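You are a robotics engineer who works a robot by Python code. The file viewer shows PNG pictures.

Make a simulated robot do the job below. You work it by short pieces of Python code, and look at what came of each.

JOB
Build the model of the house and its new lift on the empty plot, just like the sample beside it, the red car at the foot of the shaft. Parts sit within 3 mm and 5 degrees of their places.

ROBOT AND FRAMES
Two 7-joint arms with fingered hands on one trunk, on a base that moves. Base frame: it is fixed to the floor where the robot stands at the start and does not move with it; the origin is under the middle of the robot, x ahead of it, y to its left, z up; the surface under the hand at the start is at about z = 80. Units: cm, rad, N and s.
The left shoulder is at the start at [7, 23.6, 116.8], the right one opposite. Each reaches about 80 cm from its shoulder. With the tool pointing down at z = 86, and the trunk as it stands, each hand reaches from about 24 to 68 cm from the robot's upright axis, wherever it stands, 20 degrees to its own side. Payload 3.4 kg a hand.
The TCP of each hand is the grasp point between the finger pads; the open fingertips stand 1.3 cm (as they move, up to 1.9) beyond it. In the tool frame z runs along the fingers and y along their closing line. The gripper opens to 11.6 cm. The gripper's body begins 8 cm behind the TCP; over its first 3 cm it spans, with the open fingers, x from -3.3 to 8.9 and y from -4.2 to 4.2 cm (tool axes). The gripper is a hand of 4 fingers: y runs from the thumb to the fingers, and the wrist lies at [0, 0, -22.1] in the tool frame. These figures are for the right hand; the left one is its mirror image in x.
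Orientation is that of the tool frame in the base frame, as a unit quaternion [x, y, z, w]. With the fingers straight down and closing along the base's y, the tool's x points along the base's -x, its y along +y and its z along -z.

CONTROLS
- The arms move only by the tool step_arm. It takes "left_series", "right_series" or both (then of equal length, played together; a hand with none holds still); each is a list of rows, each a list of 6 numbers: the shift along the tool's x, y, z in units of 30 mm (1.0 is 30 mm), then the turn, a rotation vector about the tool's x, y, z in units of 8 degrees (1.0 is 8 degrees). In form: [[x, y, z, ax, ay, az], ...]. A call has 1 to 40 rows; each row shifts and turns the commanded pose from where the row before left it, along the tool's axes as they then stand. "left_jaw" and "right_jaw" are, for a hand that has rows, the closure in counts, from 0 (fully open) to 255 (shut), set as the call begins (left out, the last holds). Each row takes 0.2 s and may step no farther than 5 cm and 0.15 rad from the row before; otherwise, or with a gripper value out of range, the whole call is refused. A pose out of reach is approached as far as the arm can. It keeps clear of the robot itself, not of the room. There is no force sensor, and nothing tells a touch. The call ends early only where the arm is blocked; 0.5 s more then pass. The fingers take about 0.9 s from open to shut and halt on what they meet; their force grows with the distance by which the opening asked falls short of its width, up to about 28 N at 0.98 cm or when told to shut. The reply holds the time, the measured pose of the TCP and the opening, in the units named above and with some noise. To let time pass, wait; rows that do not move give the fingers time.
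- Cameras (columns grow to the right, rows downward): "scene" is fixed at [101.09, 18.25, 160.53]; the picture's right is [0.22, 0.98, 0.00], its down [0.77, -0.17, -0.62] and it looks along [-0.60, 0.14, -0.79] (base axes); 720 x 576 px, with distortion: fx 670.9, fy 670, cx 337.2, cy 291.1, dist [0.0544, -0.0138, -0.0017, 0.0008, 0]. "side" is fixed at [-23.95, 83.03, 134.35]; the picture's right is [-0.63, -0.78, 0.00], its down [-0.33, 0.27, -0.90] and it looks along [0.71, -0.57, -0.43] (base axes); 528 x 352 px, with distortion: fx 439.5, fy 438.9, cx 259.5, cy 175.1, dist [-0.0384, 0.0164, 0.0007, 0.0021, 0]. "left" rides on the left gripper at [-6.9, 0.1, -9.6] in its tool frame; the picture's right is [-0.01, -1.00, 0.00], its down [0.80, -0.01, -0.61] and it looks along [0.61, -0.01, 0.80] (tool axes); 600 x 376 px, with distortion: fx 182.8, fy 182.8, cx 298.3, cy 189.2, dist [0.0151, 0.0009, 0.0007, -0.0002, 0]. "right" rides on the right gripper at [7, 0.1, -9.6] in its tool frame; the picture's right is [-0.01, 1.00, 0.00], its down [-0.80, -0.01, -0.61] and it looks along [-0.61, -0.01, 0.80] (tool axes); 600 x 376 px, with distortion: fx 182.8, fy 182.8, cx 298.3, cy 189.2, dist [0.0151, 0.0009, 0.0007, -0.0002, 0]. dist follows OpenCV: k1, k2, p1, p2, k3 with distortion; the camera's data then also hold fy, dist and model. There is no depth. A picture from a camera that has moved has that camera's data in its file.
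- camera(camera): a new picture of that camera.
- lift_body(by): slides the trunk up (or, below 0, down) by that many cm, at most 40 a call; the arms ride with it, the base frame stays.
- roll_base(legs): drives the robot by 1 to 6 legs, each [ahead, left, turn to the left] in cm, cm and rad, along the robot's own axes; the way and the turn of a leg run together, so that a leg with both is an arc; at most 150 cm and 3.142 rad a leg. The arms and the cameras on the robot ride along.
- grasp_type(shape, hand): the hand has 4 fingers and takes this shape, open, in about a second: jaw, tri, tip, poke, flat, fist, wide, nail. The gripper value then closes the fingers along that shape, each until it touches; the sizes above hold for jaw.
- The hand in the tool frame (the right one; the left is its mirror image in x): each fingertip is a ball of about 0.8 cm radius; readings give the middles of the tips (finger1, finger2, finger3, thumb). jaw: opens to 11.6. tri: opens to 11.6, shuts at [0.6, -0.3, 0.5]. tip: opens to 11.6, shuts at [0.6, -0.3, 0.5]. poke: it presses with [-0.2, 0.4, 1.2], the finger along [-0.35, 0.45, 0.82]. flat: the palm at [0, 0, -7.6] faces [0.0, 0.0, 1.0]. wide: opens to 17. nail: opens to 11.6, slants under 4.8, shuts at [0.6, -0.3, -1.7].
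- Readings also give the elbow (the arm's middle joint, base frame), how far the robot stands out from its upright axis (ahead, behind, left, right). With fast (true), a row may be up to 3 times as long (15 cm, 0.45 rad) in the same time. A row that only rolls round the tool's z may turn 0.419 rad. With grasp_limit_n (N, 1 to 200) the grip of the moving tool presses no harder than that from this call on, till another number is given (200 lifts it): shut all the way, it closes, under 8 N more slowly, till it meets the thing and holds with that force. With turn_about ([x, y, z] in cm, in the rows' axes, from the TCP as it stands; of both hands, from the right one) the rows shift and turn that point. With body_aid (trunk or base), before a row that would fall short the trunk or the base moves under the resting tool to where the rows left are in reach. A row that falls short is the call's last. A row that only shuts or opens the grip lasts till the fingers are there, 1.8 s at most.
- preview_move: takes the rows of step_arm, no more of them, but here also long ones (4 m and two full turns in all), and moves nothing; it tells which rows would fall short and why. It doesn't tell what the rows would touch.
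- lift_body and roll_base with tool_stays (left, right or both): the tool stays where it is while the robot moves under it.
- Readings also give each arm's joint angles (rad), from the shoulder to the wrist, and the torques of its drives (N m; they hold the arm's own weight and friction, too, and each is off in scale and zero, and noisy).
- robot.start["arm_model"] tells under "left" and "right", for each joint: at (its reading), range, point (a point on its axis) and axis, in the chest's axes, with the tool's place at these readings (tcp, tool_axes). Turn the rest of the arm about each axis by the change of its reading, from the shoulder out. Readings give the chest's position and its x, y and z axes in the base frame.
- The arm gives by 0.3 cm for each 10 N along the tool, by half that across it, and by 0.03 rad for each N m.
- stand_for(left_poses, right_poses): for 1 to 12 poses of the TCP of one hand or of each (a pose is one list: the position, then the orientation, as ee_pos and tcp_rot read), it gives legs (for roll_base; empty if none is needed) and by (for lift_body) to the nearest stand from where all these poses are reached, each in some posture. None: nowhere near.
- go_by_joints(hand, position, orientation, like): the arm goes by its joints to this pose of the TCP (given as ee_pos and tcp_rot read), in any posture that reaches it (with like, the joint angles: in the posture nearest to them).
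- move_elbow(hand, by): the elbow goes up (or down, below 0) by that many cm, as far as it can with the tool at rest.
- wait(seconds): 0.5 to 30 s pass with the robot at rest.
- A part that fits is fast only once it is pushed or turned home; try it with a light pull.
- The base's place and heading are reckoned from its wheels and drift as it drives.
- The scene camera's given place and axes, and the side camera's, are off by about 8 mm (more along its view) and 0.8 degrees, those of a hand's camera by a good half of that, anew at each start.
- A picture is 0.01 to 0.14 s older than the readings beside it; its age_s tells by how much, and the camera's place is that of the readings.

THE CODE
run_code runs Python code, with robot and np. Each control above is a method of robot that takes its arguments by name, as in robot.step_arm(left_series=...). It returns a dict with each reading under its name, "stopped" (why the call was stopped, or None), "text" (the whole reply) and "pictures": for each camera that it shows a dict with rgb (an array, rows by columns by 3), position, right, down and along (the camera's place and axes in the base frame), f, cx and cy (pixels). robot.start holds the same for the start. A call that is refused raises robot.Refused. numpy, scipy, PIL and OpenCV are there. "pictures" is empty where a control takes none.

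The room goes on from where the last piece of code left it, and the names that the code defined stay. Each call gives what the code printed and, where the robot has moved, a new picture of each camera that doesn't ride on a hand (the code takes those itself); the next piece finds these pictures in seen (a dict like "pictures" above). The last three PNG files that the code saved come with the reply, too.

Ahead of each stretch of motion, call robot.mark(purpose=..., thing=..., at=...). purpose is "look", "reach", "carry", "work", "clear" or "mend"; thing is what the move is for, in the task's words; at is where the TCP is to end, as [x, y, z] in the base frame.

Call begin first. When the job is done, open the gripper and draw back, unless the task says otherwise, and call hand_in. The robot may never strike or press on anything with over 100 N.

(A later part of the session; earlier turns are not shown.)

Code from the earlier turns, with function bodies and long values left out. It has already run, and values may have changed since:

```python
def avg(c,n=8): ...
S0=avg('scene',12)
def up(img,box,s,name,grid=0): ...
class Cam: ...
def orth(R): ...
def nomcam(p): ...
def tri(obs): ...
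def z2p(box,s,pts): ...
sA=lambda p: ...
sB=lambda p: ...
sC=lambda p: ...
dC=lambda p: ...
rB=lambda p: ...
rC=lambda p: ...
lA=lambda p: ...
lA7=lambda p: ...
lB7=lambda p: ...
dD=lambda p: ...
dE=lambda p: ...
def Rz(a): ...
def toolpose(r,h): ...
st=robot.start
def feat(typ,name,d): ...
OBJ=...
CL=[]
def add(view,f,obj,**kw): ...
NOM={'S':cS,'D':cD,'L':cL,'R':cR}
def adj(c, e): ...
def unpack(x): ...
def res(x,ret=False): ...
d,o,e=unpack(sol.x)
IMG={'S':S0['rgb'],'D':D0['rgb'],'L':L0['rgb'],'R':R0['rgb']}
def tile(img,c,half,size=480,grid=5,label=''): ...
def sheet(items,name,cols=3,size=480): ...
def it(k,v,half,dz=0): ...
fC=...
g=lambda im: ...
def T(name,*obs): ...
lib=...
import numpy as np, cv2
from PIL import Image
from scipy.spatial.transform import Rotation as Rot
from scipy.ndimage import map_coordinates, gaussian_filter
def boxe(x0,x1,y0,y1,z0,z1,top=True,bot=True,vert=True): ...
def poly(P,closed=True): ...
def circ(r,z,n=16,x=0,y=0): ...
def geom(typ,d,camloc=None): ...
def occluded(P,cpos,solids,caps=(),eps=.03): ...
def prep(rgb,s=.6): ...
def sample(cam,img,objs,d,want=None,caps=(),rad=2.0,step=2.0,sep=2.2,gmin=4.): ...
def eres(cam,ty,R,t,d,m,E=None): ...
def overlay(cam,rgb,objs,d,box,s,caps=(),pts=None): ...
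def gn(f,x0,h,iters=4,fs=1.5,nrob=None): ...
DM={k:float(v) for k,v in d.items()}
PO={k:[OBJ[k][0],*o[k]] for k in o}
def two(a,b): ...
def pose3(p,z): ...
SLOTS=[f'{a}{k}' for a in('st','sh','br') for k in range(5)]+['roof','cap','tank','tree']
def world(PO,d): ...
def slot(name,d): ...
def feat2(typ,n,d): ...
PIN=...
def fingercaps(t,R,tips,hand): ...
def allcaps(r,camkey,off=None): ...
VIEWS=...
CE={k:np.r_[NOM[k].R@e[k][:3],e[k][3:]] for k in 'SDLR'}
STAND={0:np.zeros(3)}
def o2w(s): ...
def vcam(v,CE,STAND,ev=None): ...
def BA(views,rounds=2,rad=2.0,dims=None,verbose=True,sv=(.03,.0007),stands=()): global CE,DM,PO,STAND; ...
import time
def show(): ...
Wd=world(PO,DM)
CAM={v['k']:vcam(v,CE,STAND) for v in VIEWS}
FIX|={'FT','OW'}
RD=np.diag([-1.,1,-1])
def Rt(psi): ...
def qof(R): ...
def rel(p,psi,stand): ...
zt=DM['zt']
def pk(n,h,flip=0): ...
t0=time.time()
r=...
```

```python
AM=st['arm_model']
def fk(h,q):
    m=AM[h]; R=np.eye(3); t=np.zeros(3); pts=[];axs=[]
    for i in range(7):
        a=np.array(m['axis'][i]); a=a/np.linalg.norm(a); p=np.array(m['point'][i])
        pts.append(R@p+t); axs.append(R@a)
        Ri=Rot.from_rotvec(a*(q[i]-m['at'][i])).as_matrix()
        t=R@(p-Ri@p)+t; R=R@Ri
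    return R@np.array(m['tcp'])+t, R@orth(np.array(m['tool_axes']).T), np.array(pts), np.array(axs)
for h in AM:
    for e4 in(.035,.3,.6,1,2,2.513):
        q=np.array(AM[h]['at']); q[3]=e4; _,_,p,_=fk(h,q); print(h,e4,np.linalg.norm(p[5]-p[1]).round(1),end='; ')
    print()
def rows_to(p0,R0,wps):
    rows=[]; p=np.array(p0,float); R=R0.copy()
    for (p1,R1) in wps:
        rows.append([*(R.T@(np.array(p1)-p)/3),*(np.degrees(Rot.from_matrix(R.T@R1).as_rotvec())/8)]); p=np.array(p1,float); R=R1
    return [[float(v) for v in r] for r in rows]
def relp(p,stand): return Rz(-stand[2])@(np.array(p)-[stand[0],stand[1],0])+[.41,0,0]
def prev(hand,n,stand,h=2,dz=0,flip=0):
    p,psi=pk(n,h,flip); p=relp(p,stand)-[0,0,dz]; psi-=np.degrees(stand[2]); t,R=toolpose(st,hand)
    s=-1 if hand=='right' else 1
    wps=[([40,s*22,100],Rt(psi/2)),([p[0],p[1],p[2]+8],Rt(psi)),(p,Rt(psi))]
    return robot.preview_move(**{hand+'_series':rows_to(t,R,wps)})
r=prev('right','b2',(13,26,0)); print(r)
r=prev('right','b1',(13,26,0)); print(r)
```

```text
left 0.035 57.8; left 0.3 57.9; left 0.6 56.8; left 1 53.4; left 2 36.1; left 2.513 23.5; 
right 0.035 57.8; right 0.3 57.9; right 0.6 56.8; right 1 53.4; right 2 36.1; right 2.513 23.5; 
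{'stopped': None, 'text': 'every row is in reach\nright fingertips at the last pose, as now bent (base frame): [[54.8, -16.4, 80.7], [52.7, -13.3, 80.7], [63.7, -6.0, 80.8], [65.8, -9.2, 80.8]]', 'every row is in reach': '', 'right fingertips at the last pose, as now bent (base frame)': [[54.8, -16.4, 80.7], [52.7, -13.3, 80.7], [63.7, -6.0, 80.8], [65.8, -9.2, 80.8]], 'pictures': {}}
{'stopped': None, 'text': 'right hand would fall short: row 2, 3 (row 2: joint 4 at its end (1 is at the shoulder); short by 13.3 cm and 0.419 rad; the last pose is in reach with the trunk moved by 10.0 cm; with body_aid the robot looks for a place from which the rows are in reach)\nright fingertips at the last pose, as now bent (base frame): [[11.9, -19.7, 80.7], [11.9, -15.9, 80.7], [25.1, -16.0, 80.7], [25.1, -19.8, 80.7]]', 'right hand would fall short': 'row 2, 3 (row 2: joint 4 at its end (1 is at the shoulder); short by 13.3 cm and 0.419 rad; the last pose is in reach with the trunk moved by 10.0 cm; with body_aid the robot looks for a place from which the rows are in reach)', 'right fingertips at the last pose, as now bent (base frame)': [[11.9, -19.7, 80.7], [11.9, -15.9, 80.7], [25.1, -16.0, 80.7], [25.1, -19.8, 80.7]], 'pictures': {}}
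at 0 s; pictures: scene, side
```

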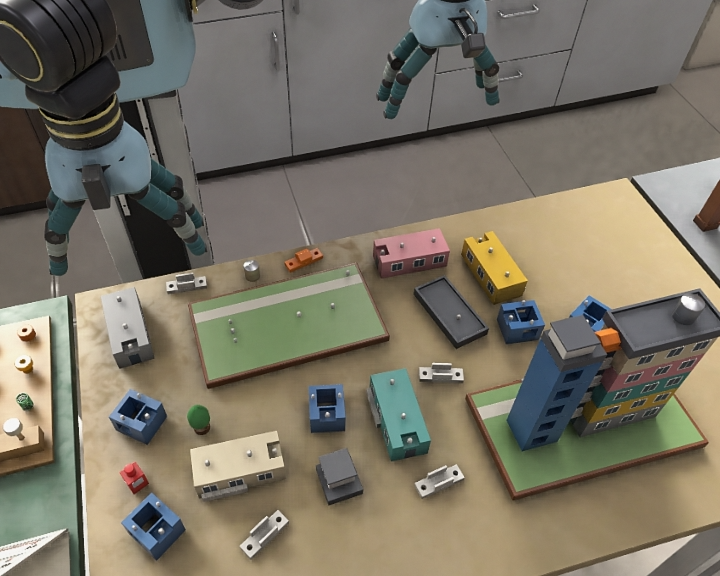

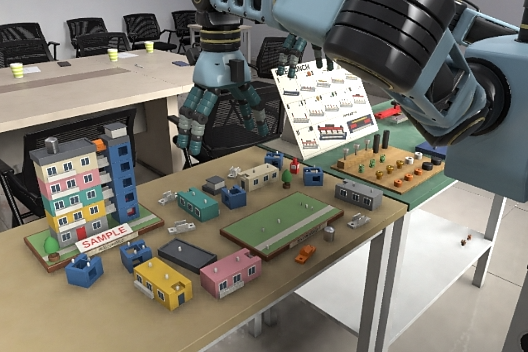

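```python
cD_=CAM['D']
f4=lambda p:z2p((128,170),4,p)
print('far leg foot',cD_.onz(f4((513,668)),0),cD_.onz(f4((484,652)),0),cD_.onz(f4((536,655)),0))
for z in (72,74): print('near leg top',z,cD_.onz(np.array([f4((1022,250)),f4((1030,232)),f4((1060,212))]),z))
mlib=r'''
def smooth(u): u=np.clip(u,0,1); return u*u*(3-2*u)
def rounded(P,rad):
    P=[np.array(p,float) for p in P]; P=[P[0]]+[b for a,b in zip(P[:-1],P[1:]) if np.linalg.norm(b-a)>1e-4]
    if len(P)==1: return np.array([P[0],P[0]+1e-6])
    out=[P[0]]
    for i in range(1,len(P)-1):
        a,b,c=P[i-1],P[i],P[i+1]; la,lc=np.linalg.norm(b-a),np.linalg.norm(c-b)
        r=rad[min(i-1,len(rad)-1)] if hasattr(rad,'__len__') else rad
        ra=min(r,la*(.75 if i==1 else .5)); rc=min(r,lc*(.75 if i==len(P)-2 else .5))
        s=b+(a-b)/la*ra; e=b+(c-b)/lc*rc
        for u in np.linspace(0,1,14): out.append((1-u)**2*s+2*u*(1-u)*b+u*u*e)
    out.append(P[-1]); out=np.array(out)
    s=np.r_[0,np.cumsum(np.linalg.norm(np.diff(out,axis=0),axis=1)+1e-9)]; u=np.linspace(0,s[-1],300)
    return np.stack([np.interp(u,s,out[:,k]) for k in range(3)],1)
def plan(p0,R0,pts,R1,turn=None,rad=5,vmax=4.,acc=1.2,a0=0.,a1=0.,vend=None,wmax=.135):
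    """poses per row. turn: deg about z (sign picks the way round). a0,a1: cm at the ends without turning"""
    C=rounded([p0]+list(pts),rad); ds=np.linalg.norm(np.diff(C,axis=0),axis=1); s=np.r_[0,np.cumsum(ds)]; L=s[-1]
    D=R1@R0.T; az=np.degrees(np.arctan2(D[1,0]-D[0,1],D[0,0]+D[1,1]))
    if turn is not None: az+=360*np.round((turn-az)/360)
    az=np.radians(az); tl=Rot.from_matrix(D@Rz(-az)).as_rotvec()
    x=np.clip((s-a0)/max(L-a0-a1,1e-6),0,1) if L>a0+a1+1e-3 else s/L
    w=np.minimum(1,np.minimum(x,1-x)/.12+.02)*((x>0)&(x<1)); u=np.cumsum(w); u=(u-u[0])/max(u[-1]-u[0],1e-9)
    ang=np.hypot(az,np.linalg.norm(tl)); dm=np.hypot(ds,np.diff(u)*ang*vmax/wmax); m=np.r_[0,np.cumsum(dm)]
    v=np.minimum(vmax,np.sqrt(2*acc*np.minimum(m,m[-1]-m)+.05))
    if vend is not None: v=np.minimum(v,np.sqrt(vend[0]**2+2*acc*np.maximum(0,m[-1]-m-vend[1])))
    t=np.r_[0,np.cumsum(dm/(.5*(v[1:]+v[:-1])))]; n=max(1,int(np.ceil(t[-1]))); tk=np.arange(1,n+1)*t[-1]/n
    out=[]
    for tt in tk:
        uu=np.interp(tt,t,u); out.append((np.array([np.interp(tt,t,C[:,k]) for k in range(3)]),Rot.from_rotvec(tl*uu).as_matrix()@Rz(az*uu)@R0))
    return out
def psi_of(R): return np.degrees(np.arctan2(-R[0,1],R[1,1]))
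'''
open('mlib.py','w').write(mlib); exec(mlib)
LAST=dict(st); CMD={h:(toolpose(st,h)[0],Rt(0)) for h in('left','right')}; LOG=[]; CUR={'stand':0}
def note(r):
    global LAST
    if 'left_ee_pos' in r or 'right_ee_pos' in r: LAST={**LAST,**r}; LOG.append({k:v for k,v in r.items() if k!='pictures'})
    return r
def brief(h):
    t,R=toolpose(LAST,h); c=CMD[h]
    print(h,'t',LAST['time'],'stop',LAST['stopped'],'pos',t,'psi %.1f'%psi_of(R),'err',t-c[0],np.degrees(Rot.from_matrix(R@c[1].T).as_rotvec()).round(2),'w',LAST[h+'_width'],'\n   q',LAST[h+'_joint angles'],'elbow',LAST[h+'_elbow'],'chest',LAST['chest position'])
def cnt(w): return int(round(np.clip(255*(1-w/11.6),0,255)))
def run(h,poses,jaw=None,lim=None,**kw):
    rows=rows_to(*CMD[h],poses); a={h+'_series':rows}
    if jaw is not None: a[h+'_jaw']=int(jaw)
    if lim is not None: a['grasp_limit_n']=lim
    r=note(robot.step_arm(**a,**kw)); CMD[h]=(poses[-1][0].copy(),poses[-1][1].copy()); brief(h)
    if r['stopped']: print('STOPPED',r['text'])
    return r
def pv(h,poses):
    r=robot.preview_move(**{h+'_series':rows_to(*CMD[h],poses)}); print('preview',len(poses),'rows:',r['text'].split('\n')[0]); return 'every row' in r['text']
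pp=plan(np.array([0,0,0.]),Rt(0),[(0,0,8),(20,20,8),(20,20,2)],Rt(90),a0=2,a1=2)
print(np.array(rows_to([0,0,0],Rt(0),pp)))
```

```text
far leg foot [[79.619  0.964  0.   ]] [[83.156  1.909  0.   ]] [[79.52  -1.947  0.   ]]
near leg top 72 [[31.378 -3.074 72.   ]
 [32.394 -5.296 72.   ]
 [32.664 -8.963 72.   ]]
near leg top 74 [[29.605 -0.3   74.   ]
 [30.588 -2.45  74.   ]
 [30.849 -5.999 74.   ]]
[[ 0.     0.    -0.267  0.     0.     0.   ]
 [ 0.     0.    -0.648  0.     0.    -0.035]
 [-0.073  0.072 -0.802  0.     0.    -0.455]
 [-0.299  0.261 -0.606  0.     0.    -0.78 ]
 [-0.533  0.371 -0.294  0.     0.    -0.794]
 [-0.63   0.342 -0.05   0.     0.    -0.794]
 [-0.667  0.271  0.     0.     0.    -0.794]
 [-0.693  0.196  0.     0.     0.    -0.794]
 [-0.711  0.118  0.     0.     0.    -0.794]
 [-0.719  0.039  0.     0.     0.    -0.794]
 [-0.719 -0.041  0.     0.     0.    -0.794]
 [-0.71  -0.121  0.     0.     0.    -0.794]
 [-0.693 -0.198  0.     0.     0.    -0.794]
 [-0.666 -0.274  0.     0.     0.    -0.794]
 [-0.628 -0.344  0.059  0.     0.    -0.794]
 [-0.539 -0.378  0.314  0.     0.    -0.778]
 [-0.29  -0.254  0.713  0.     0.    -0.44 ]
 [-0.027 -0.027  0.647  0.     0.    -0.026]
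 [ 0.     0.     0.267  0.     0.     0.   ]]
at 0 s; pictures: none, as the robot has not moved
```

```python
robot.mark(purpose='reach',thing='red car',at=[62.1,0.1,81.3])
r=note(robot.roll_base(legs=[[2.6,24,0]])); print(r['text'])
r=note(robot.grasp_type(shape='tip',hand='right')); print(r['text'])
def grab(k,n=6):
    c={'S':'scene','D':'side','L':'left','R':'right'}[k]; return avg(c,n)
L1=grab('L',10); R1=grab('R',8)
up(R1['rgb'],(0,0,600,376),2,'a.png'); up(L1['rgb'],(0,0,600,376),2,'b.png')
```

```text
time: 2.7
left_ee_pos: [34.45, 68.59, 110.56]
left_tcp_rot: [0.002, 1.0, 0.0, 0.0]
left_width: 11.56
left_shape: jaw
left_fingertips: [[-1.95, 6.58, 0.46], [1.96, 6.56, 0.5], [1.93, -6.56, 0.52], [-1.96, -6.62, 0.46]]
left_joint angles: [0.613, 2.138, -0.401, 1.99, -1.038, 1.63, -1.419]
left_joint torques: [3.54, 7.35, 4.91, -3.49, -0.03, 0.02, 0.0]
left_elbow: [3.85, 70.68, 129.67]
right_ee_pos: [54.61, 30.16, 113.13]
right_tcp_rot: [0.003, 1.0, -0.001, -0.001]
right_width: 11.61
right_shape: jaw
right_fingertips: [[1.88, 6.61, 0.52], [-1.88, 6.61, 0.58], [-1.87, -6.55, 0.48], [1.82, -6.58, 0.48]]
right_joint angles: [1.899, -0.304, -1.356, 0.499, -1.515, 1.897, 2.417]
right_joint torques: [12.84, 1.89, 2.06, 0.32, -0.11, -0.3, 0.0]
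right_elbow: [32.91, 10.71, 125.6]
trunk travel left (down, up): [-67.5, 26.5]
robot x, y, heading: [2.2, 23.41, -0.002]
stands out: [57.2, 26.3, 54.2, 30.0]
chest position: [2.67, 23.67, 116.88]
chest axes: [[1.0, -0.005, -0.0021], [0.005, 1.0, -0.0014], [0.0021, 0.0014, 1.0]]
time: 3.6
left_ee_pos: [34.42, 68.67, 110.51]
left_tcp_rot: [0.002, 1.0, 0.0, 0.0]
left_width: 11.56
left_shape: jaw
left_fingertips: [[-1.95, 6.58, 0.46], [1.96, 6.56, 0.5], [1.93, -6.56, 0.52], [-1.96, -6.62, 0.46]]
left_joint angles: [0.613, 2.138, -0.401, 1.988, -1.038, 1.63, -1.419]
left_joint torques: [2.74, 7.53, 5.34, -3.09, 0.03, 0.05, 0.04]
left_elbow: [3.85, 70.68, 129.67]
right_ee_pos: [54.46, 30.19, 113.11]
right_tcp_rot: [0.003, 1.0, -0.001, -0.001]
right_width: 11.61
right_shape: tip
right_fingertips: [[1.88, 6.61, 0.52], [-1.88, 6.61, 0.58], [-1.87, -6.55, 0.48], [1.82, -6.58, 0.48]]
right_joint angles: [1.899, -0.305, -1.356, 0.497, -1.515, 1.897, 2.416]
right_joint torques: [12.87, 2.56, 2.07, 0.63, -0.13, -0.26, 0.07]
right_elbow: [32.91, 10.71, 125.6]
trunk travel left (down, up): [-67.5, 26.5]
robot x, y, heading: [2.21, 23.41, -0.002]
stands out: [57.2, 26.3, 54.3, 30.0]
chest position: [2.74, 23.61, 116.9]
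chest axes: [[1.0, -0.005, -0.0022], [0.005, 1.0, -0.0021], [0.0022, 0.0021, 1.0]]
at 4 s; pictures: scene, side, a.png, b.png
```

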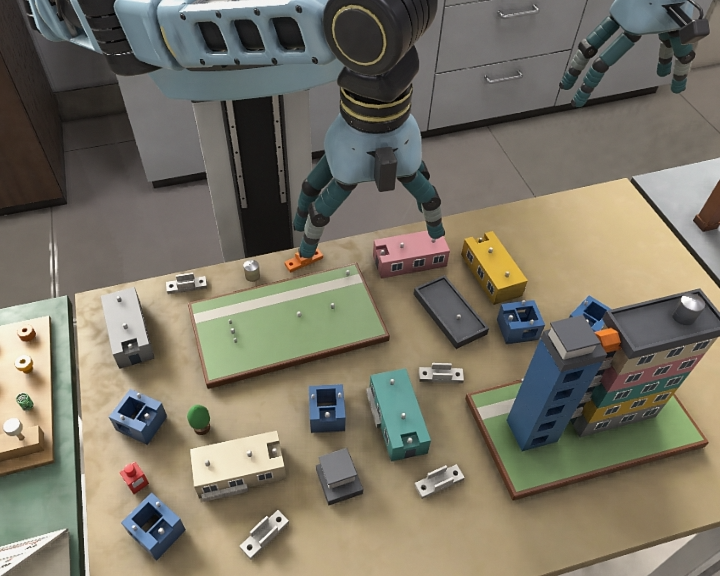

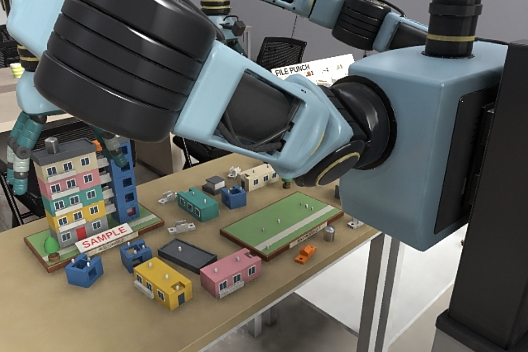

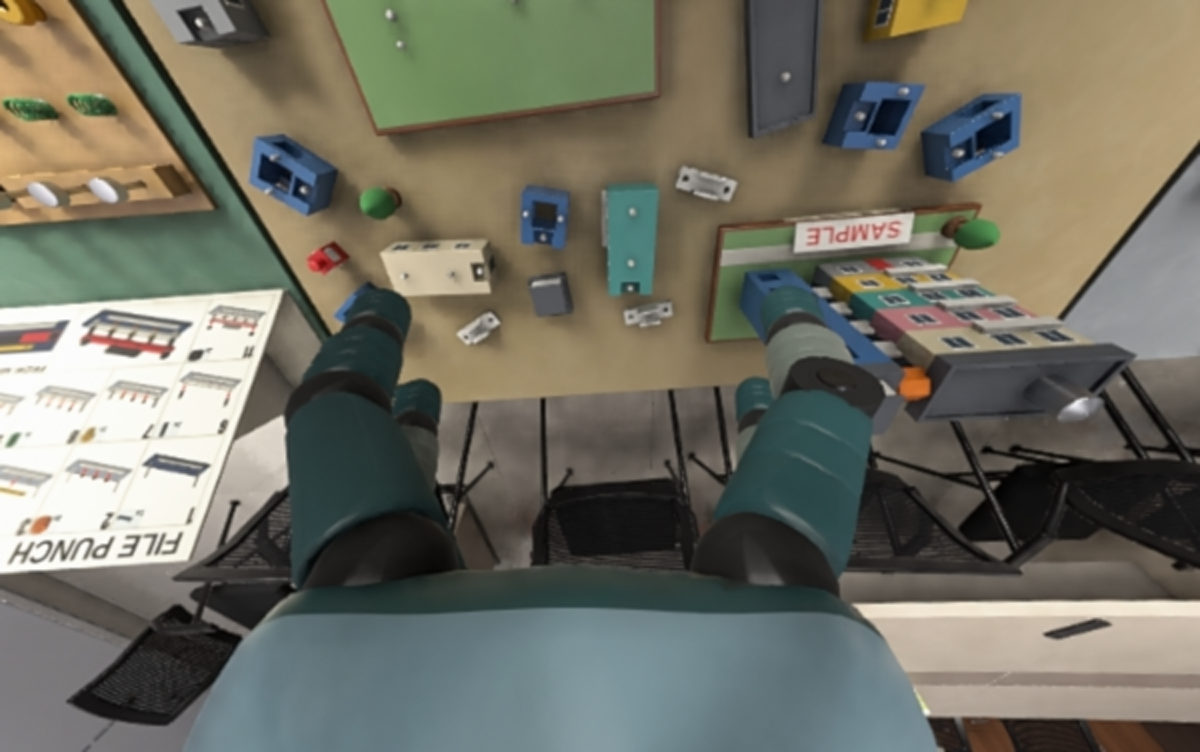

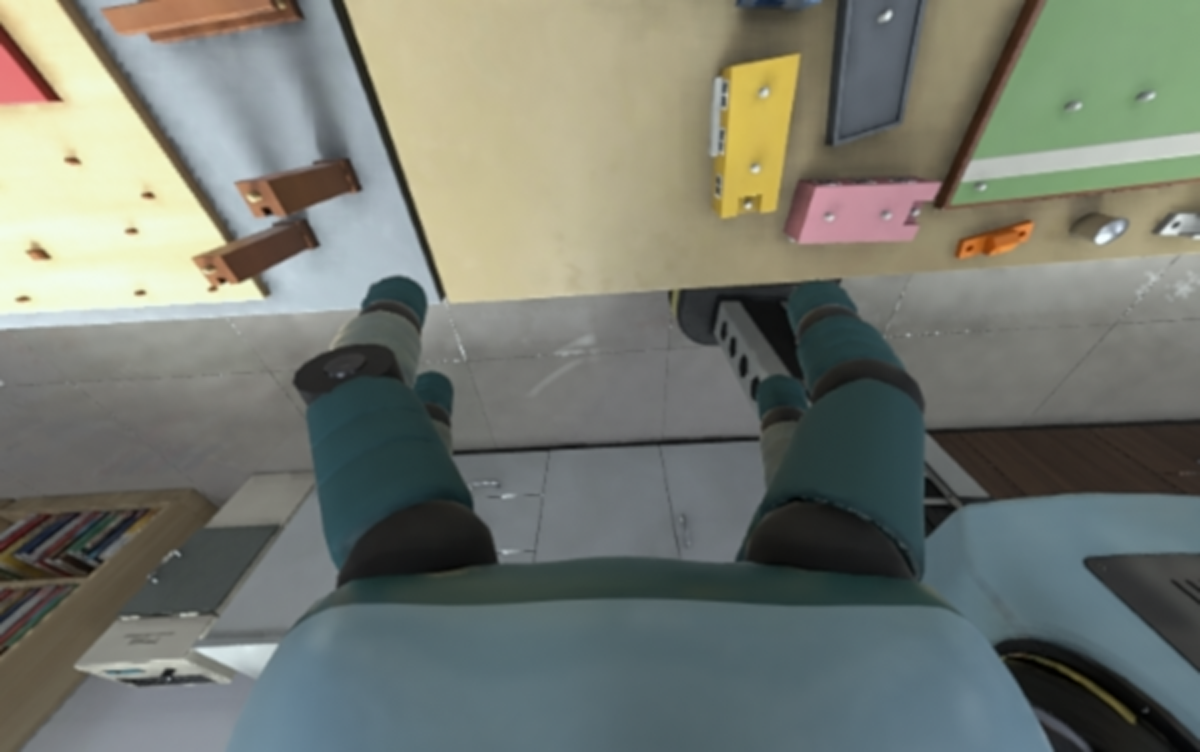

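```python
def mkview(k,p,r=None,names=None,extra=None):
    r=LAST if r is None else r
    return dict(k=k,nom=nomcam(p),rgb=p['rgb'],img=prep(p['rgb']),names=names,stand=CUR['stand'],caps=allcaps(r,k),pins=[],e=np.zeros(6),extra=extra or {},r={a:b for a,b in r.items() if a!='pictures'})
STAND[1]=np.zeros(3); CUR['stand']=1
V1=[mkview('L',L1),mkview('R',R1)]
for v,h in zip(V1,('left','right')):
    t,R=toolpose(LAST,h); print(h,R.T@(v['nom'].pos-t)); print(v['nom'].R@R)
Wd=world(PO,DM)
Image.fromarray(overlay(vcam(V1[1],CE,STAND),R1['rgb'],Wd,DM,(100,0,560,230),3,caps=V1[1]['caps'])).save('a.png')
S1=grab('S'); 
im=cv2.resize(S1['rgb'][0:280,250:490],None,fx=4,fy=4,interpolation=cv2.INTER_CUBIC).copy()
t,R=toolpose(LAST,'right')
for p in list(LAST['right_fingertips'])+[[7,0,-9.6],[-7,0,-9.6],[0,0,-22.1],[0,0,-8]]:
    u=CAM['S'].proj(t+R@np.array(p))[0]; cv2.drawMarker(im,(int((u[0]-250+.5)*4),int((u[1]+.5)*4)),(255,255,0),cv2.MARKER_CROSS,14,1); cv2.putText(im,str(p),(int((u[0]-250+.5)*4)+8,int((u[1]+.5)*4)),0,.4,(255,0,0),1)
Image.fromarray(im).save('b.png')
```

```text
left [-6.929  0.188 -9.66 ]
[[-0.008 -1.    -0.002]
 [ 0.794 -0.005 -0.608]
 [ 0.608 -0.007  0.794]]
right [ 6.78   0.04  -9.607]
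[[-0.008  1.     0.   ]
 [-0.795 -0.006 -0.607]
 [-0.607 -0.005  0.795]]
at 4 s; pictures: a.png, b.png
```

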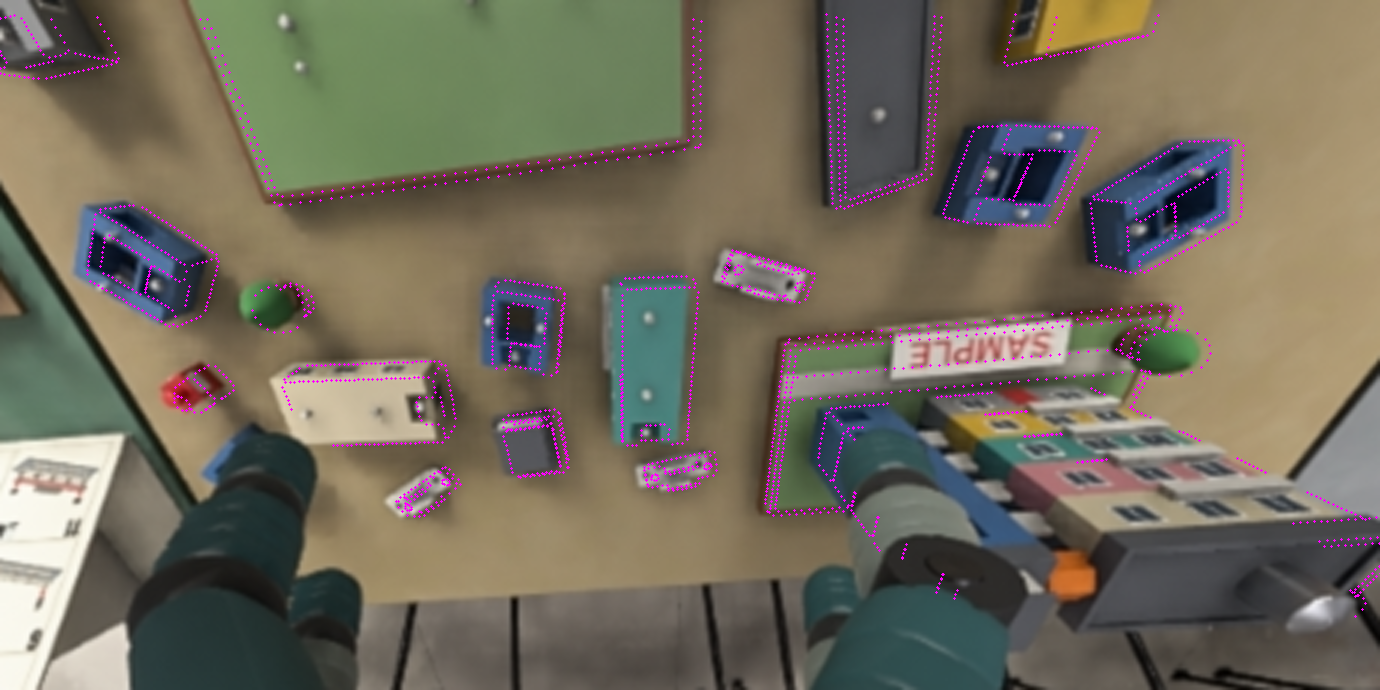

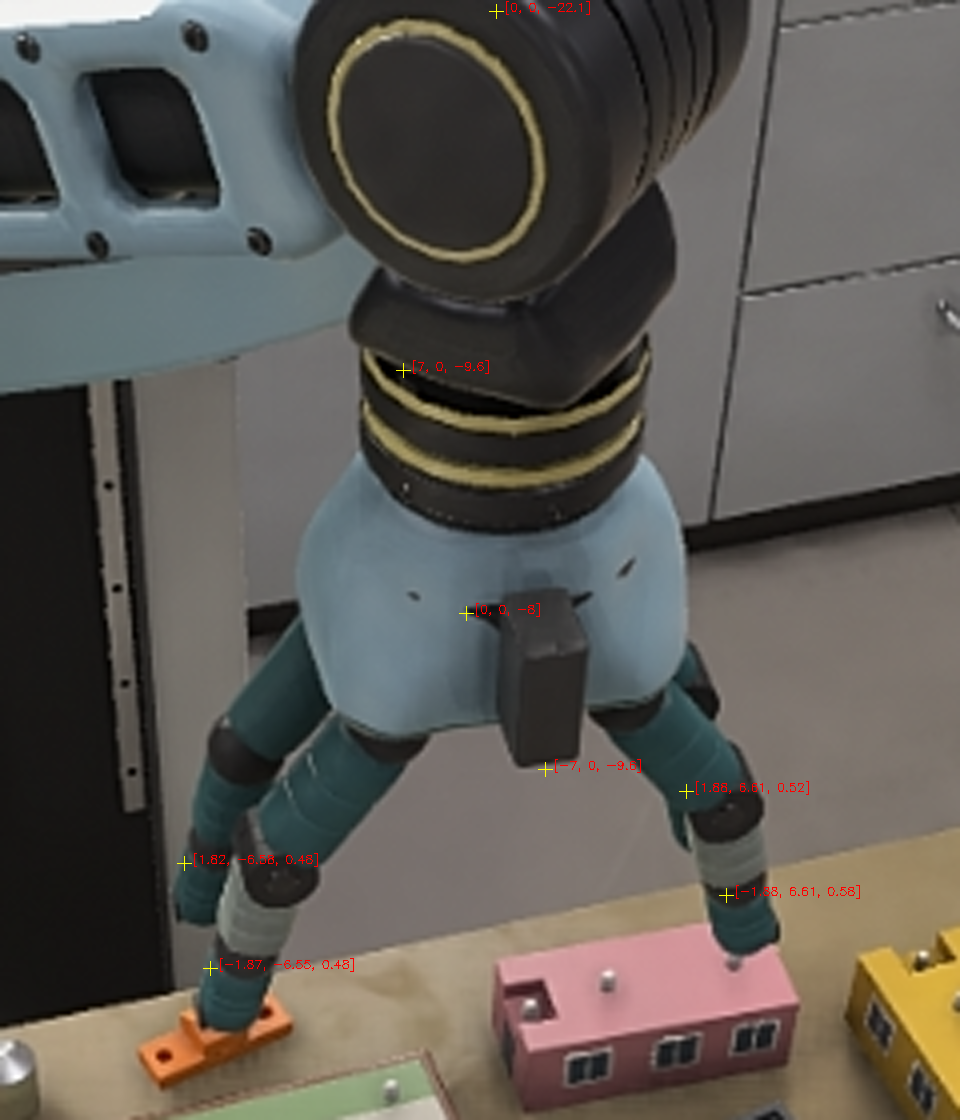

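```python
def present(v,W): return {k:W[k] for k in W if v['names'] is None or k in v['names'] or k[:2]=='s_'}
def fitstand(views,s,rads=(6,4,2.5,1.6)):
    W=world(PO,DM)
    for rad in rads:
        M=[]
        for v in views:
            ob=present(v,W); want=set(ob); ob.update(v['extra'])
            M.append(sample(vcam(v,CE,STAND),v['img'],ob,DM,want=want,caps=v['caps'],rad=rad)[0])
        def f(x):
            sd=dict(STAND); sd[s]=x; r=[]
            for v,mm in zip(views,M):
                c=vcam(v,CE,sd); r+=[eres(c,*W[k],DM,m)/.35*np.minimum(1,m[4]/15) for k,m in mm.items()]
            return np.concatenate(r)
        STAND[s],_=gn(f,STAND[s],np.full(3,1e-4),iters=6,fs=rad)
        print(rad,STAND[s],np.median(np.abs(f(STAND[s]))).round(2))
STAND[1]=np.array([0,.8,0.]); fitstand(V1,1)
VIEWS+=V1
t0=time.time(); BA(VIEWS,2,1.6,dims=['zt','PH','H','Hp','PW','PL','GW','GL','pa','pb','hy','sy','tx','ty'],stands=(1,),sv=(.05,.001)); print(time.time()-t0)
show(); print(STAND); print([v['e'] for v in VIEWS if v['k'] in 'LR'])
Wd=world(PO,DM)
Image.fromarray(overlay(vcam(V1[1],CE,STAND),R1['rgb'],Wd,DM,(100,0,560,230),3,caps=V1[1]['caps'])).save('a.png')
```

```text
6 [0.291 0.434 0.004] 1.86
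4 [0.332 0.406 0.004] 1.48
2.5 [0.301 0.452 0.004] 1.06
1.6 [0.274 0.512 0.003] 0.71
n 9793 med 0.39 rms 0.95
n 9905 med 0.39 rms 0.95
26.981341123580933
{'zt': 79.22, 'PW': 14.76, 'PL': 26.79, 'PH': 1.56, 'W': 4.99, 'L': 11.0, 'H': 3.77, 'p1': -1.61, 'p2': 3.6, 'pn': -4.71, 'hp': 0.56, 'hn': -0.3, 'SW': 4.59, 'SL': 4.99, 'sp': 1.76, 'spy': -0.62, 'sn': 1.7, 'q1': 1.87, 'qs': -8.13, 'qx': -0.01, 'tx': -5.46, 'ty': 11.3, 'hps': 0.55, 'nl': 1.6, 'snl': 1.87, 'nw': 2.11, 'nd': 0.81, 'hw': 2.52, 'GW': 13.96, 'GL': 25.97, 'pa': -5.02, 'pb': -3.23, 'BW': 1.94, 'BL': 6.08, 'BH': 0.75, 'RL': 2.71, 'RT': 0.29, 'RH': 1.98, 'hr': 0.33, 'hs': 4.61, 'OL': 2.2, 'OW': 1.3, 'OH': 1.66, 'FW': 5.4, 'FL': 11.58, 'FH': 1.48, 'FT': 0.35, 'CH': 1.38, 'CR': 3.33, 'cy': -0.61, 'CT': 3.38, 'CP': 3.9, 'KW': 2.19, 'KH': 2.86, 'Kr': 0.55, 'KT': 4.42, 'Tr': 1.16, 'TH': 2.56, 'Er': 1.06, 'EH': 0.93, 'ER': 1.42, 'EZ': 3.03, 'Ek': 1.48, 'hy': 3.49, 'sy': -7.48, 'fy': 3.51, 'fpy': 2.01, 'fph': 1.92, 'Hp': 3.83}
plot [41.691 22.528] 5.8
grey [38.641 -0.373] 99.0
cream [63.137 13.001] 181.5
pink [33.117 43.885] 1.5
yellow [38.565 55.686] -81.7
teal [60.381 34.584] 91.2
sa [53.79   0.907] -36.7
sb [68.819  2.396] -50.8
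sc [57.703 25.417] -98.3
sd [49.474 55.901] 177.0
b1 [31.189  8.371] -0.3
b3 [54.954 42.343] -14.0
b2 [71.935 14.969] 33.5
b4 [69.867 37.437] 12.8
orange [29.747 27.167] 18.7
car [62.091  0.141] 29.1
cap [67.194 25.128] -82.8
tree [56.137  8.728] -0.6
tank [31.141 18.698] 0.1
roof [44.654 46.877] -73.5
se [51.379 65.824] -146.4
splot [65.611 58.432] 4.1
S [-0.48  -0.374 -0.235] [-0.466  0.532  0.756]
D [-0.034  0.199  0.823] [ 0.01  -0.332 -0.14 ]
L [ 0.006 -0.251 -0.048] [-0.081  0.091  0.039]
R [ 0.218 -0.205 -0.233] [ 0.357 -0.136  0.072]
{0: array([0., 0., 0.]), 1: array([0.324, 0.37 , 0.003])}
[array([-0.01 ,  0.062,  0.068,  0.   , -0.001, -0.   ]), array([ 0.008, -0.056,  0.014, -0.   , -0.001,  0.   ]), array([ 0.016, -0.063, -0.071, -0.   ,  0.001,  0.   ]), array([-0.016,  0.063, -0.013,  0.   ,  0.001,  0.   ])]
at 4 s; pictures: a.png
```

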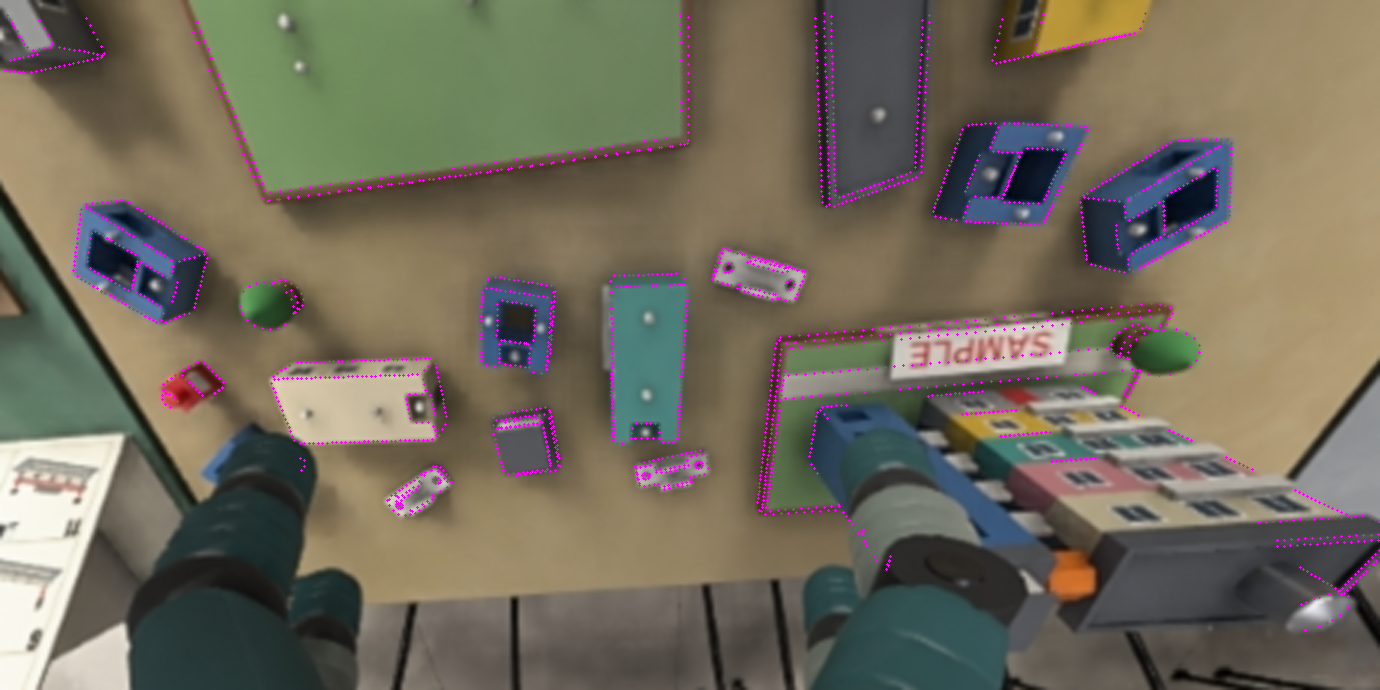

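```python
def w2o(p,R=None):
    A,b=o2w(STAND[CUR['stand']]); q=A.T@(np.array(p,float)-b)
    return q if R is None else (q,A.T@R)
def o2wp(p,R=None):
    A,b=o2w(STAND[CUR['stand']]); q=A@np.array(p,float)+b
    return q if R is None else (q,A@R)
for h in CMD: CMD[h]=(np.mean([l[h+'_ee_pos'] for l in LOG[-2:]],0),Rt(-.29))
zt=DM['zt']
p,R=w2o([PO['car'][1],PO['car'][2],zt+10],Rt(29))
poses=plan(*CMD['right'],[p+[-1,3,8],p],R,rad=8,a1=2)
if pv('right',poses):
    robot.mark(purpose='reach',thing='red car',at=[float(v) for v in w2o([PO['car'][1],PO['car'][2],zt+2.6])])
    r=run('right',poses,jaw=cnt(4.6)); print(r['right_fingertips'])
    R2=grab('R',8); up(R2['rgb'],(0,0,600,376),2,'a.png')
    t,R=toolpose(LAST,'right'); print(R.T@(nomcam(R2).pos-t))
```

```text
preview 14 rows: every row is in reach
right t 7.7 stop None pos [61.58 -0.5  89.29] psi 28.7 err [-0.187 -0.113  0.065] [-0.08 -0.14 -0.14] w 4.57 
   q [1.428, 0.576, -1.492, 1.094, -1.681, 1.511, 1.581] elbow [33.51, -12.9, 113.47] chest [2.57, 23.59, 116.76]
[[1.84, 3.11, 0.58], [-1.91, 3.06, 0.54], [-1.9, -3.04, 0.55], [1.83, -3.0, 0.34]]
[ 6.794  0.08  -9.54 ]
at 8 s; pictures: scene, side, a.png
```

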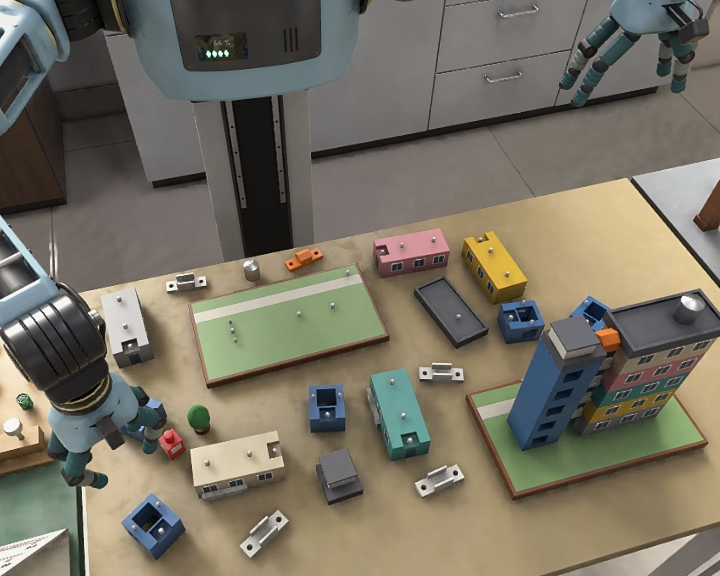

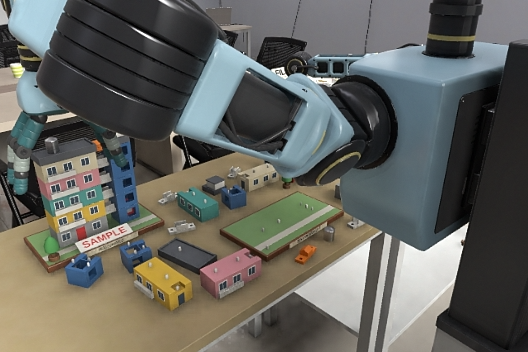

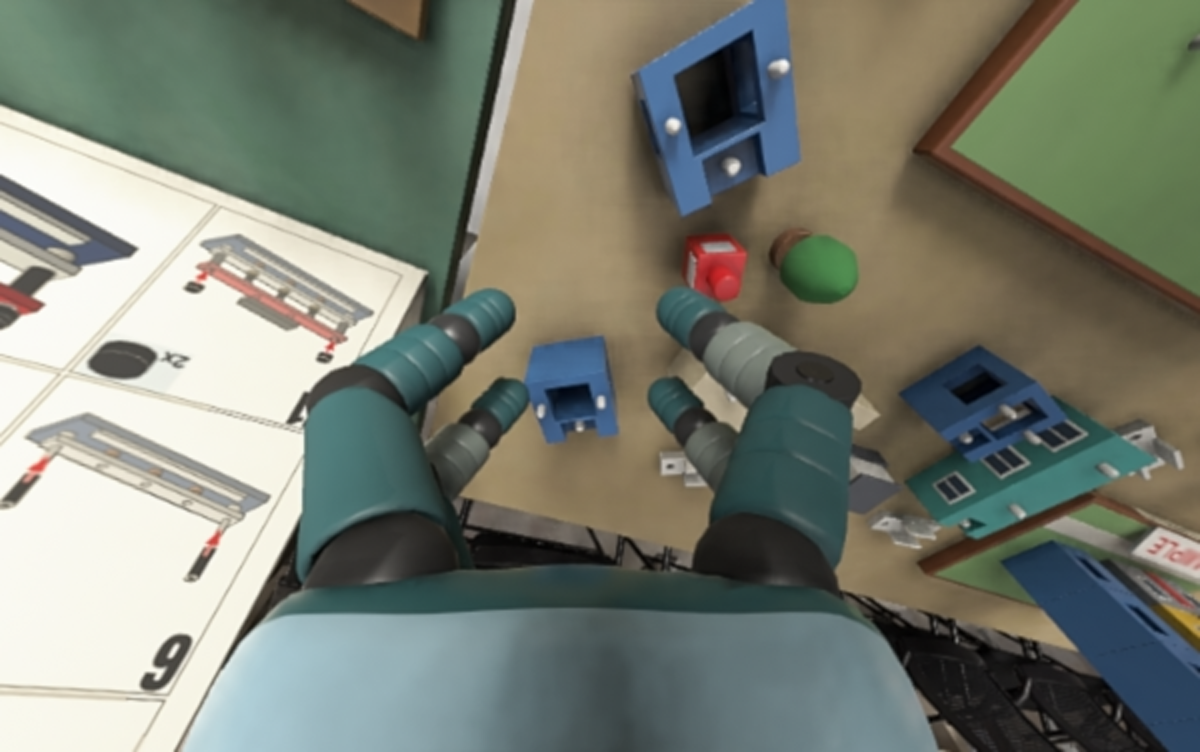

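```python
S2=grab('S',8)
df=np.abs(S2['rgb'].astype(int)-S0['rgb'].astype(int)).max(2).astype(np.uint8)
Image.fromarray(np.clip(df.astype(int)*3,0,255).astype(np.uint8)).save('c.png')
v2=mkview('R',R2); c2=vcam(v2,CE,STAND)
fq=sheet([(S2['rgb'],(175,440),30,'car S'),(R2['rgb'],(360,135),30,'car R')],'a.png',cols=2,size=720)
X,r=tri([(CAM['S'],(167.5,434.5)),(c2,(362.5,142))]); print(X,r)
Wd=world(PO,DM)
Image.fromarray(overlay(c2,R2['rgb'],Wd,DM,(230,0,600,300),4,caps=v2['caps'])).save('b.png')
```

```text
[58.657  4.923 83.614] [array([ 0.2, -0.2]), array([-0.4,  0. ])]
at 8 s; pictures: c.png, a.png, b.png
```

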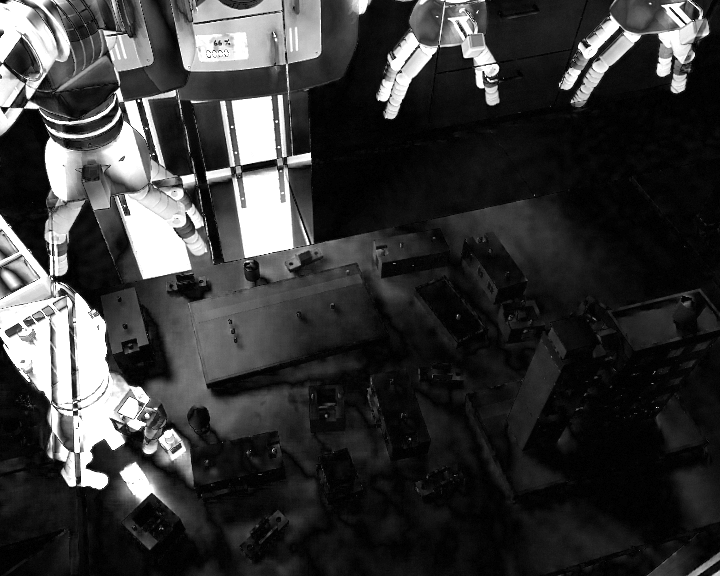

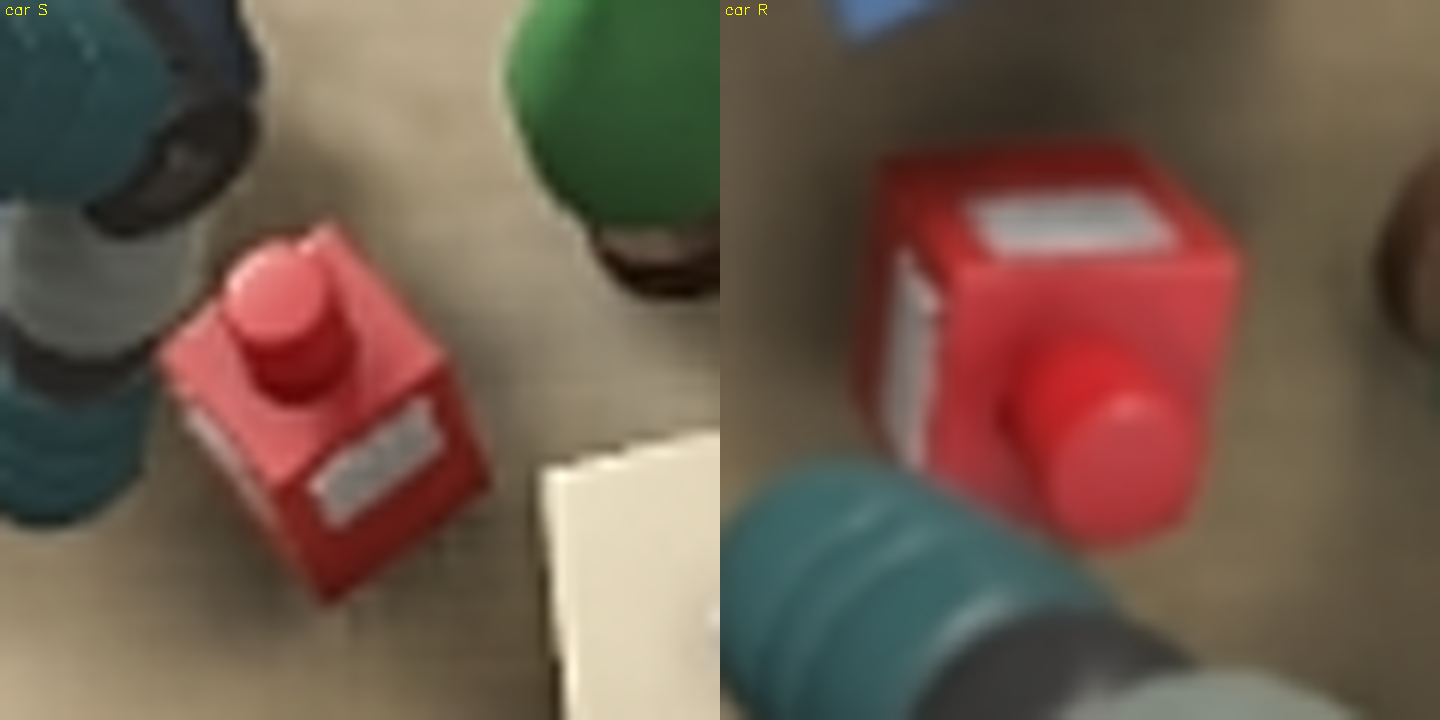

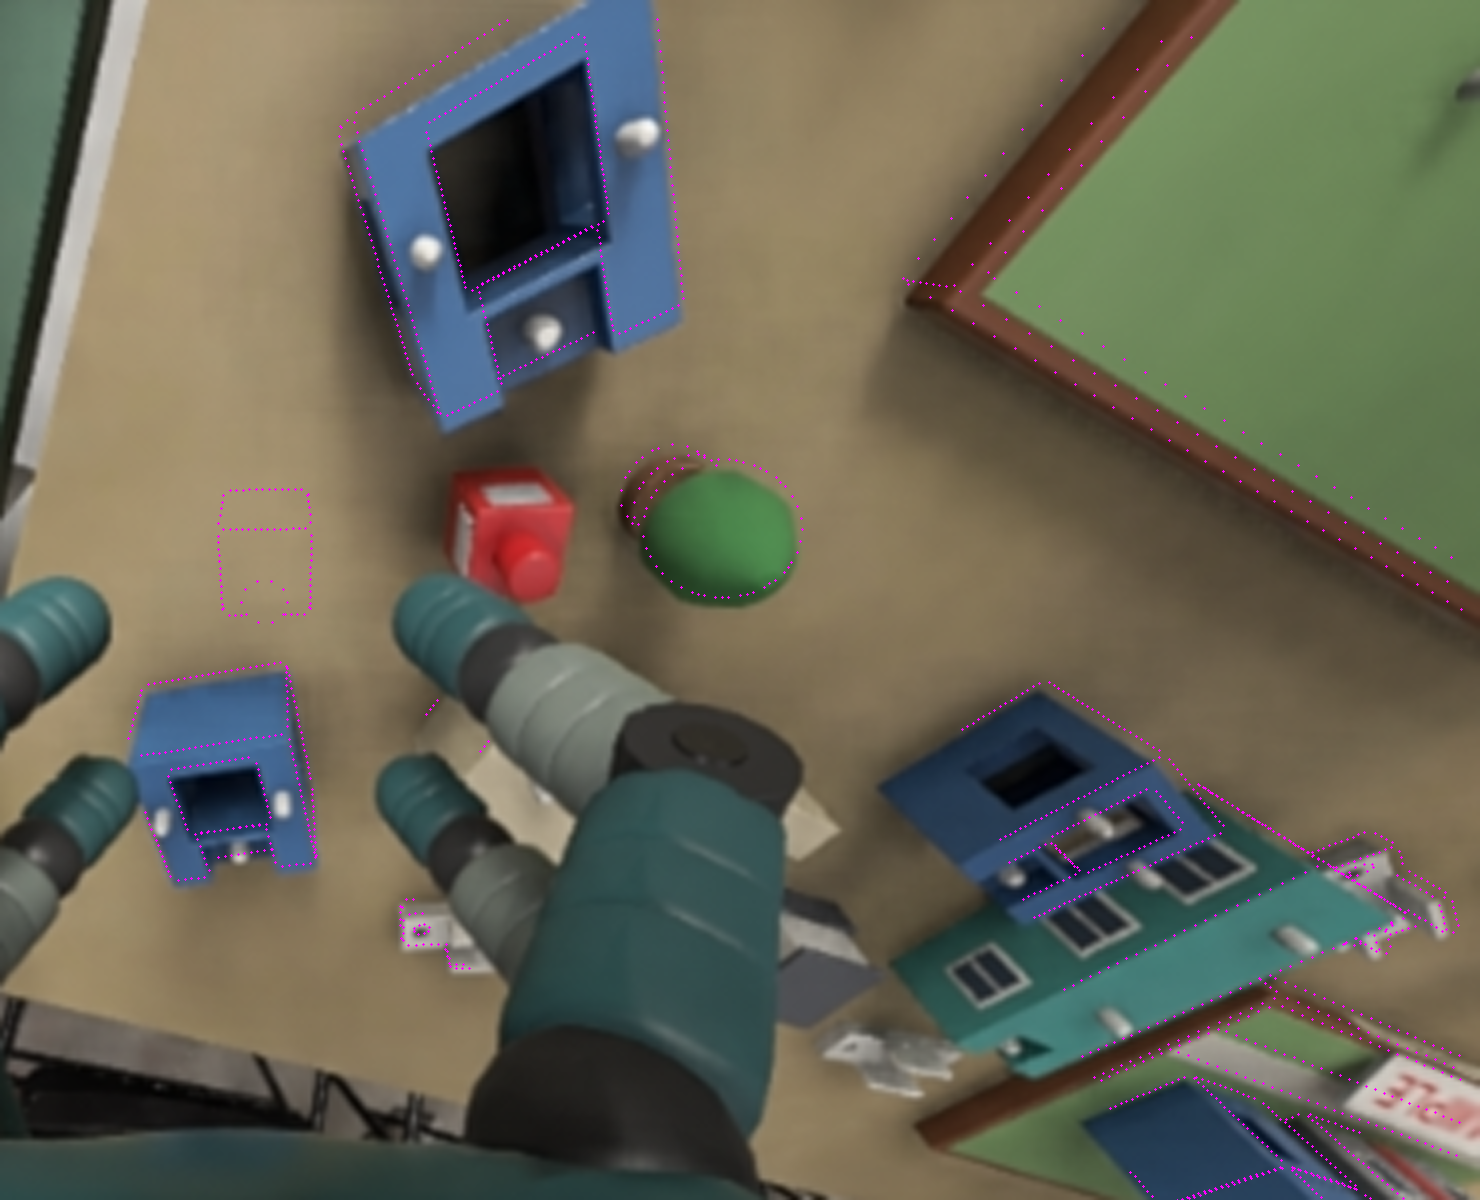

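```python
for v in VIEWS: v['names']=set(PO)
PO['car2']=['car',58.66,4.92,np.radians(30)]
NOW=set(PO)-{'car'}
def fitview(v,rads=(6,4,2.5,1.6),W=None,sv=(1,.02),verbose=True):
    W=world(PO,DM) if W is None else W
    for rad in rads:
        ob=present(v,W); want=set(ob); ob.update(v['extra'])
        mm=sample(vcam(v,CE,STAND),v['img'],ob,DM,want=want,caps=v['caps'],rad=rad)[0]
        def f(x):
            c=vcam(v,CE,STAND,x)
            return np.concatenate([eres(c,*W[k],DM,m)/.35*np.minimum(1,m[4]/15) for k,m in mm.items()]+[x[:3]/sv[0],x[3:]/sv[1]])
        n=len(f(v['e']))-6
        v['e'],C=gn(f,v['e'],np.full(6,1e-4),iters=6,fs=max(1.5,rad),nrob=n)
    if verbose: print('view',v['k'],'e',v['e'][:3],np.degrees(v['e'][3:]).round(2),'med',np.median(np.abs(f(v['e']))).round(2),'n',n)
v2['names']=set(NOW); fitview(v2)
vs2=mkview('S',S2,names=set(NOW))
VIEWS+=[v2,vs2]
BA(VIEWS,2,1.6,dims=['zt','PH','H','Hp'],stands=(1,),sv=(.05,.001))
print(DM['zt'],DM['PH'],DM['H'],STAND,PO['car2'],PO['plot']); print(np.array([v['e'] for v in VIEWS if v['k'] in 'LR'])*[1,1,1,57,57,57])
for k in CE: print(k,CE[k][:3],np.degrees(CE[k][3:]))
Wd=world(PO,DM)
Image.fromarray(overlay(vcam(v2,CE,STAND),R2['rgb'],present(v2,Wd),DM,(230,0,600,300),4,caps=v2['caps'])).save('b.png')
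```

```text
view R e [-0.232 -0.238 -0.019] [ 0.11 -0.03  0.1 ] med 0.66 n 1239
n 14835 med 0.39 rms 0.96
n 14943 med 0.39 rms 0.94
79.23953515351783 1.5637782657375612 3.7814535187658427 {0: array([0., 0., 0.]), 1: array([0.235, 0.346, 0.003])} ['car', np.float64(58.328140601556626), np.float64(5.231129860895531), np.float64(0.5466129297272088)] ['pl', np.float64(41.44585988743394), np.float64(22.76262737253924), np.float64(0.10469182053801643)]
[[-0.008  0.051  0.048  0.021 -0.008  0.008]
 [ 0.014 -0.052  0.021 -0.045 -0.016 -0.022]
 [ 0.005 -0.044 -0.05  -0.017  0.002 -0.004]
 [ 0.022  0.099 -0.006 -0.005  0.061 -0.026]
 [-0.028 -0.054 -0.013  0.075 -0.027  0.06 ]]
S [-0.159 -0.631 -0.061] [-0.464  0.619  0.861]
D [0.153 0.315 0.486] [ 0.018 -0.205 -0.083]
L [-0.236  0.024  0.105] [-0.157  0.025  0.132]
R [ 0.453 -0.377 -0.379] [ 0.401 -0.253  0.184]
at 8 s; pictures: b.png
```

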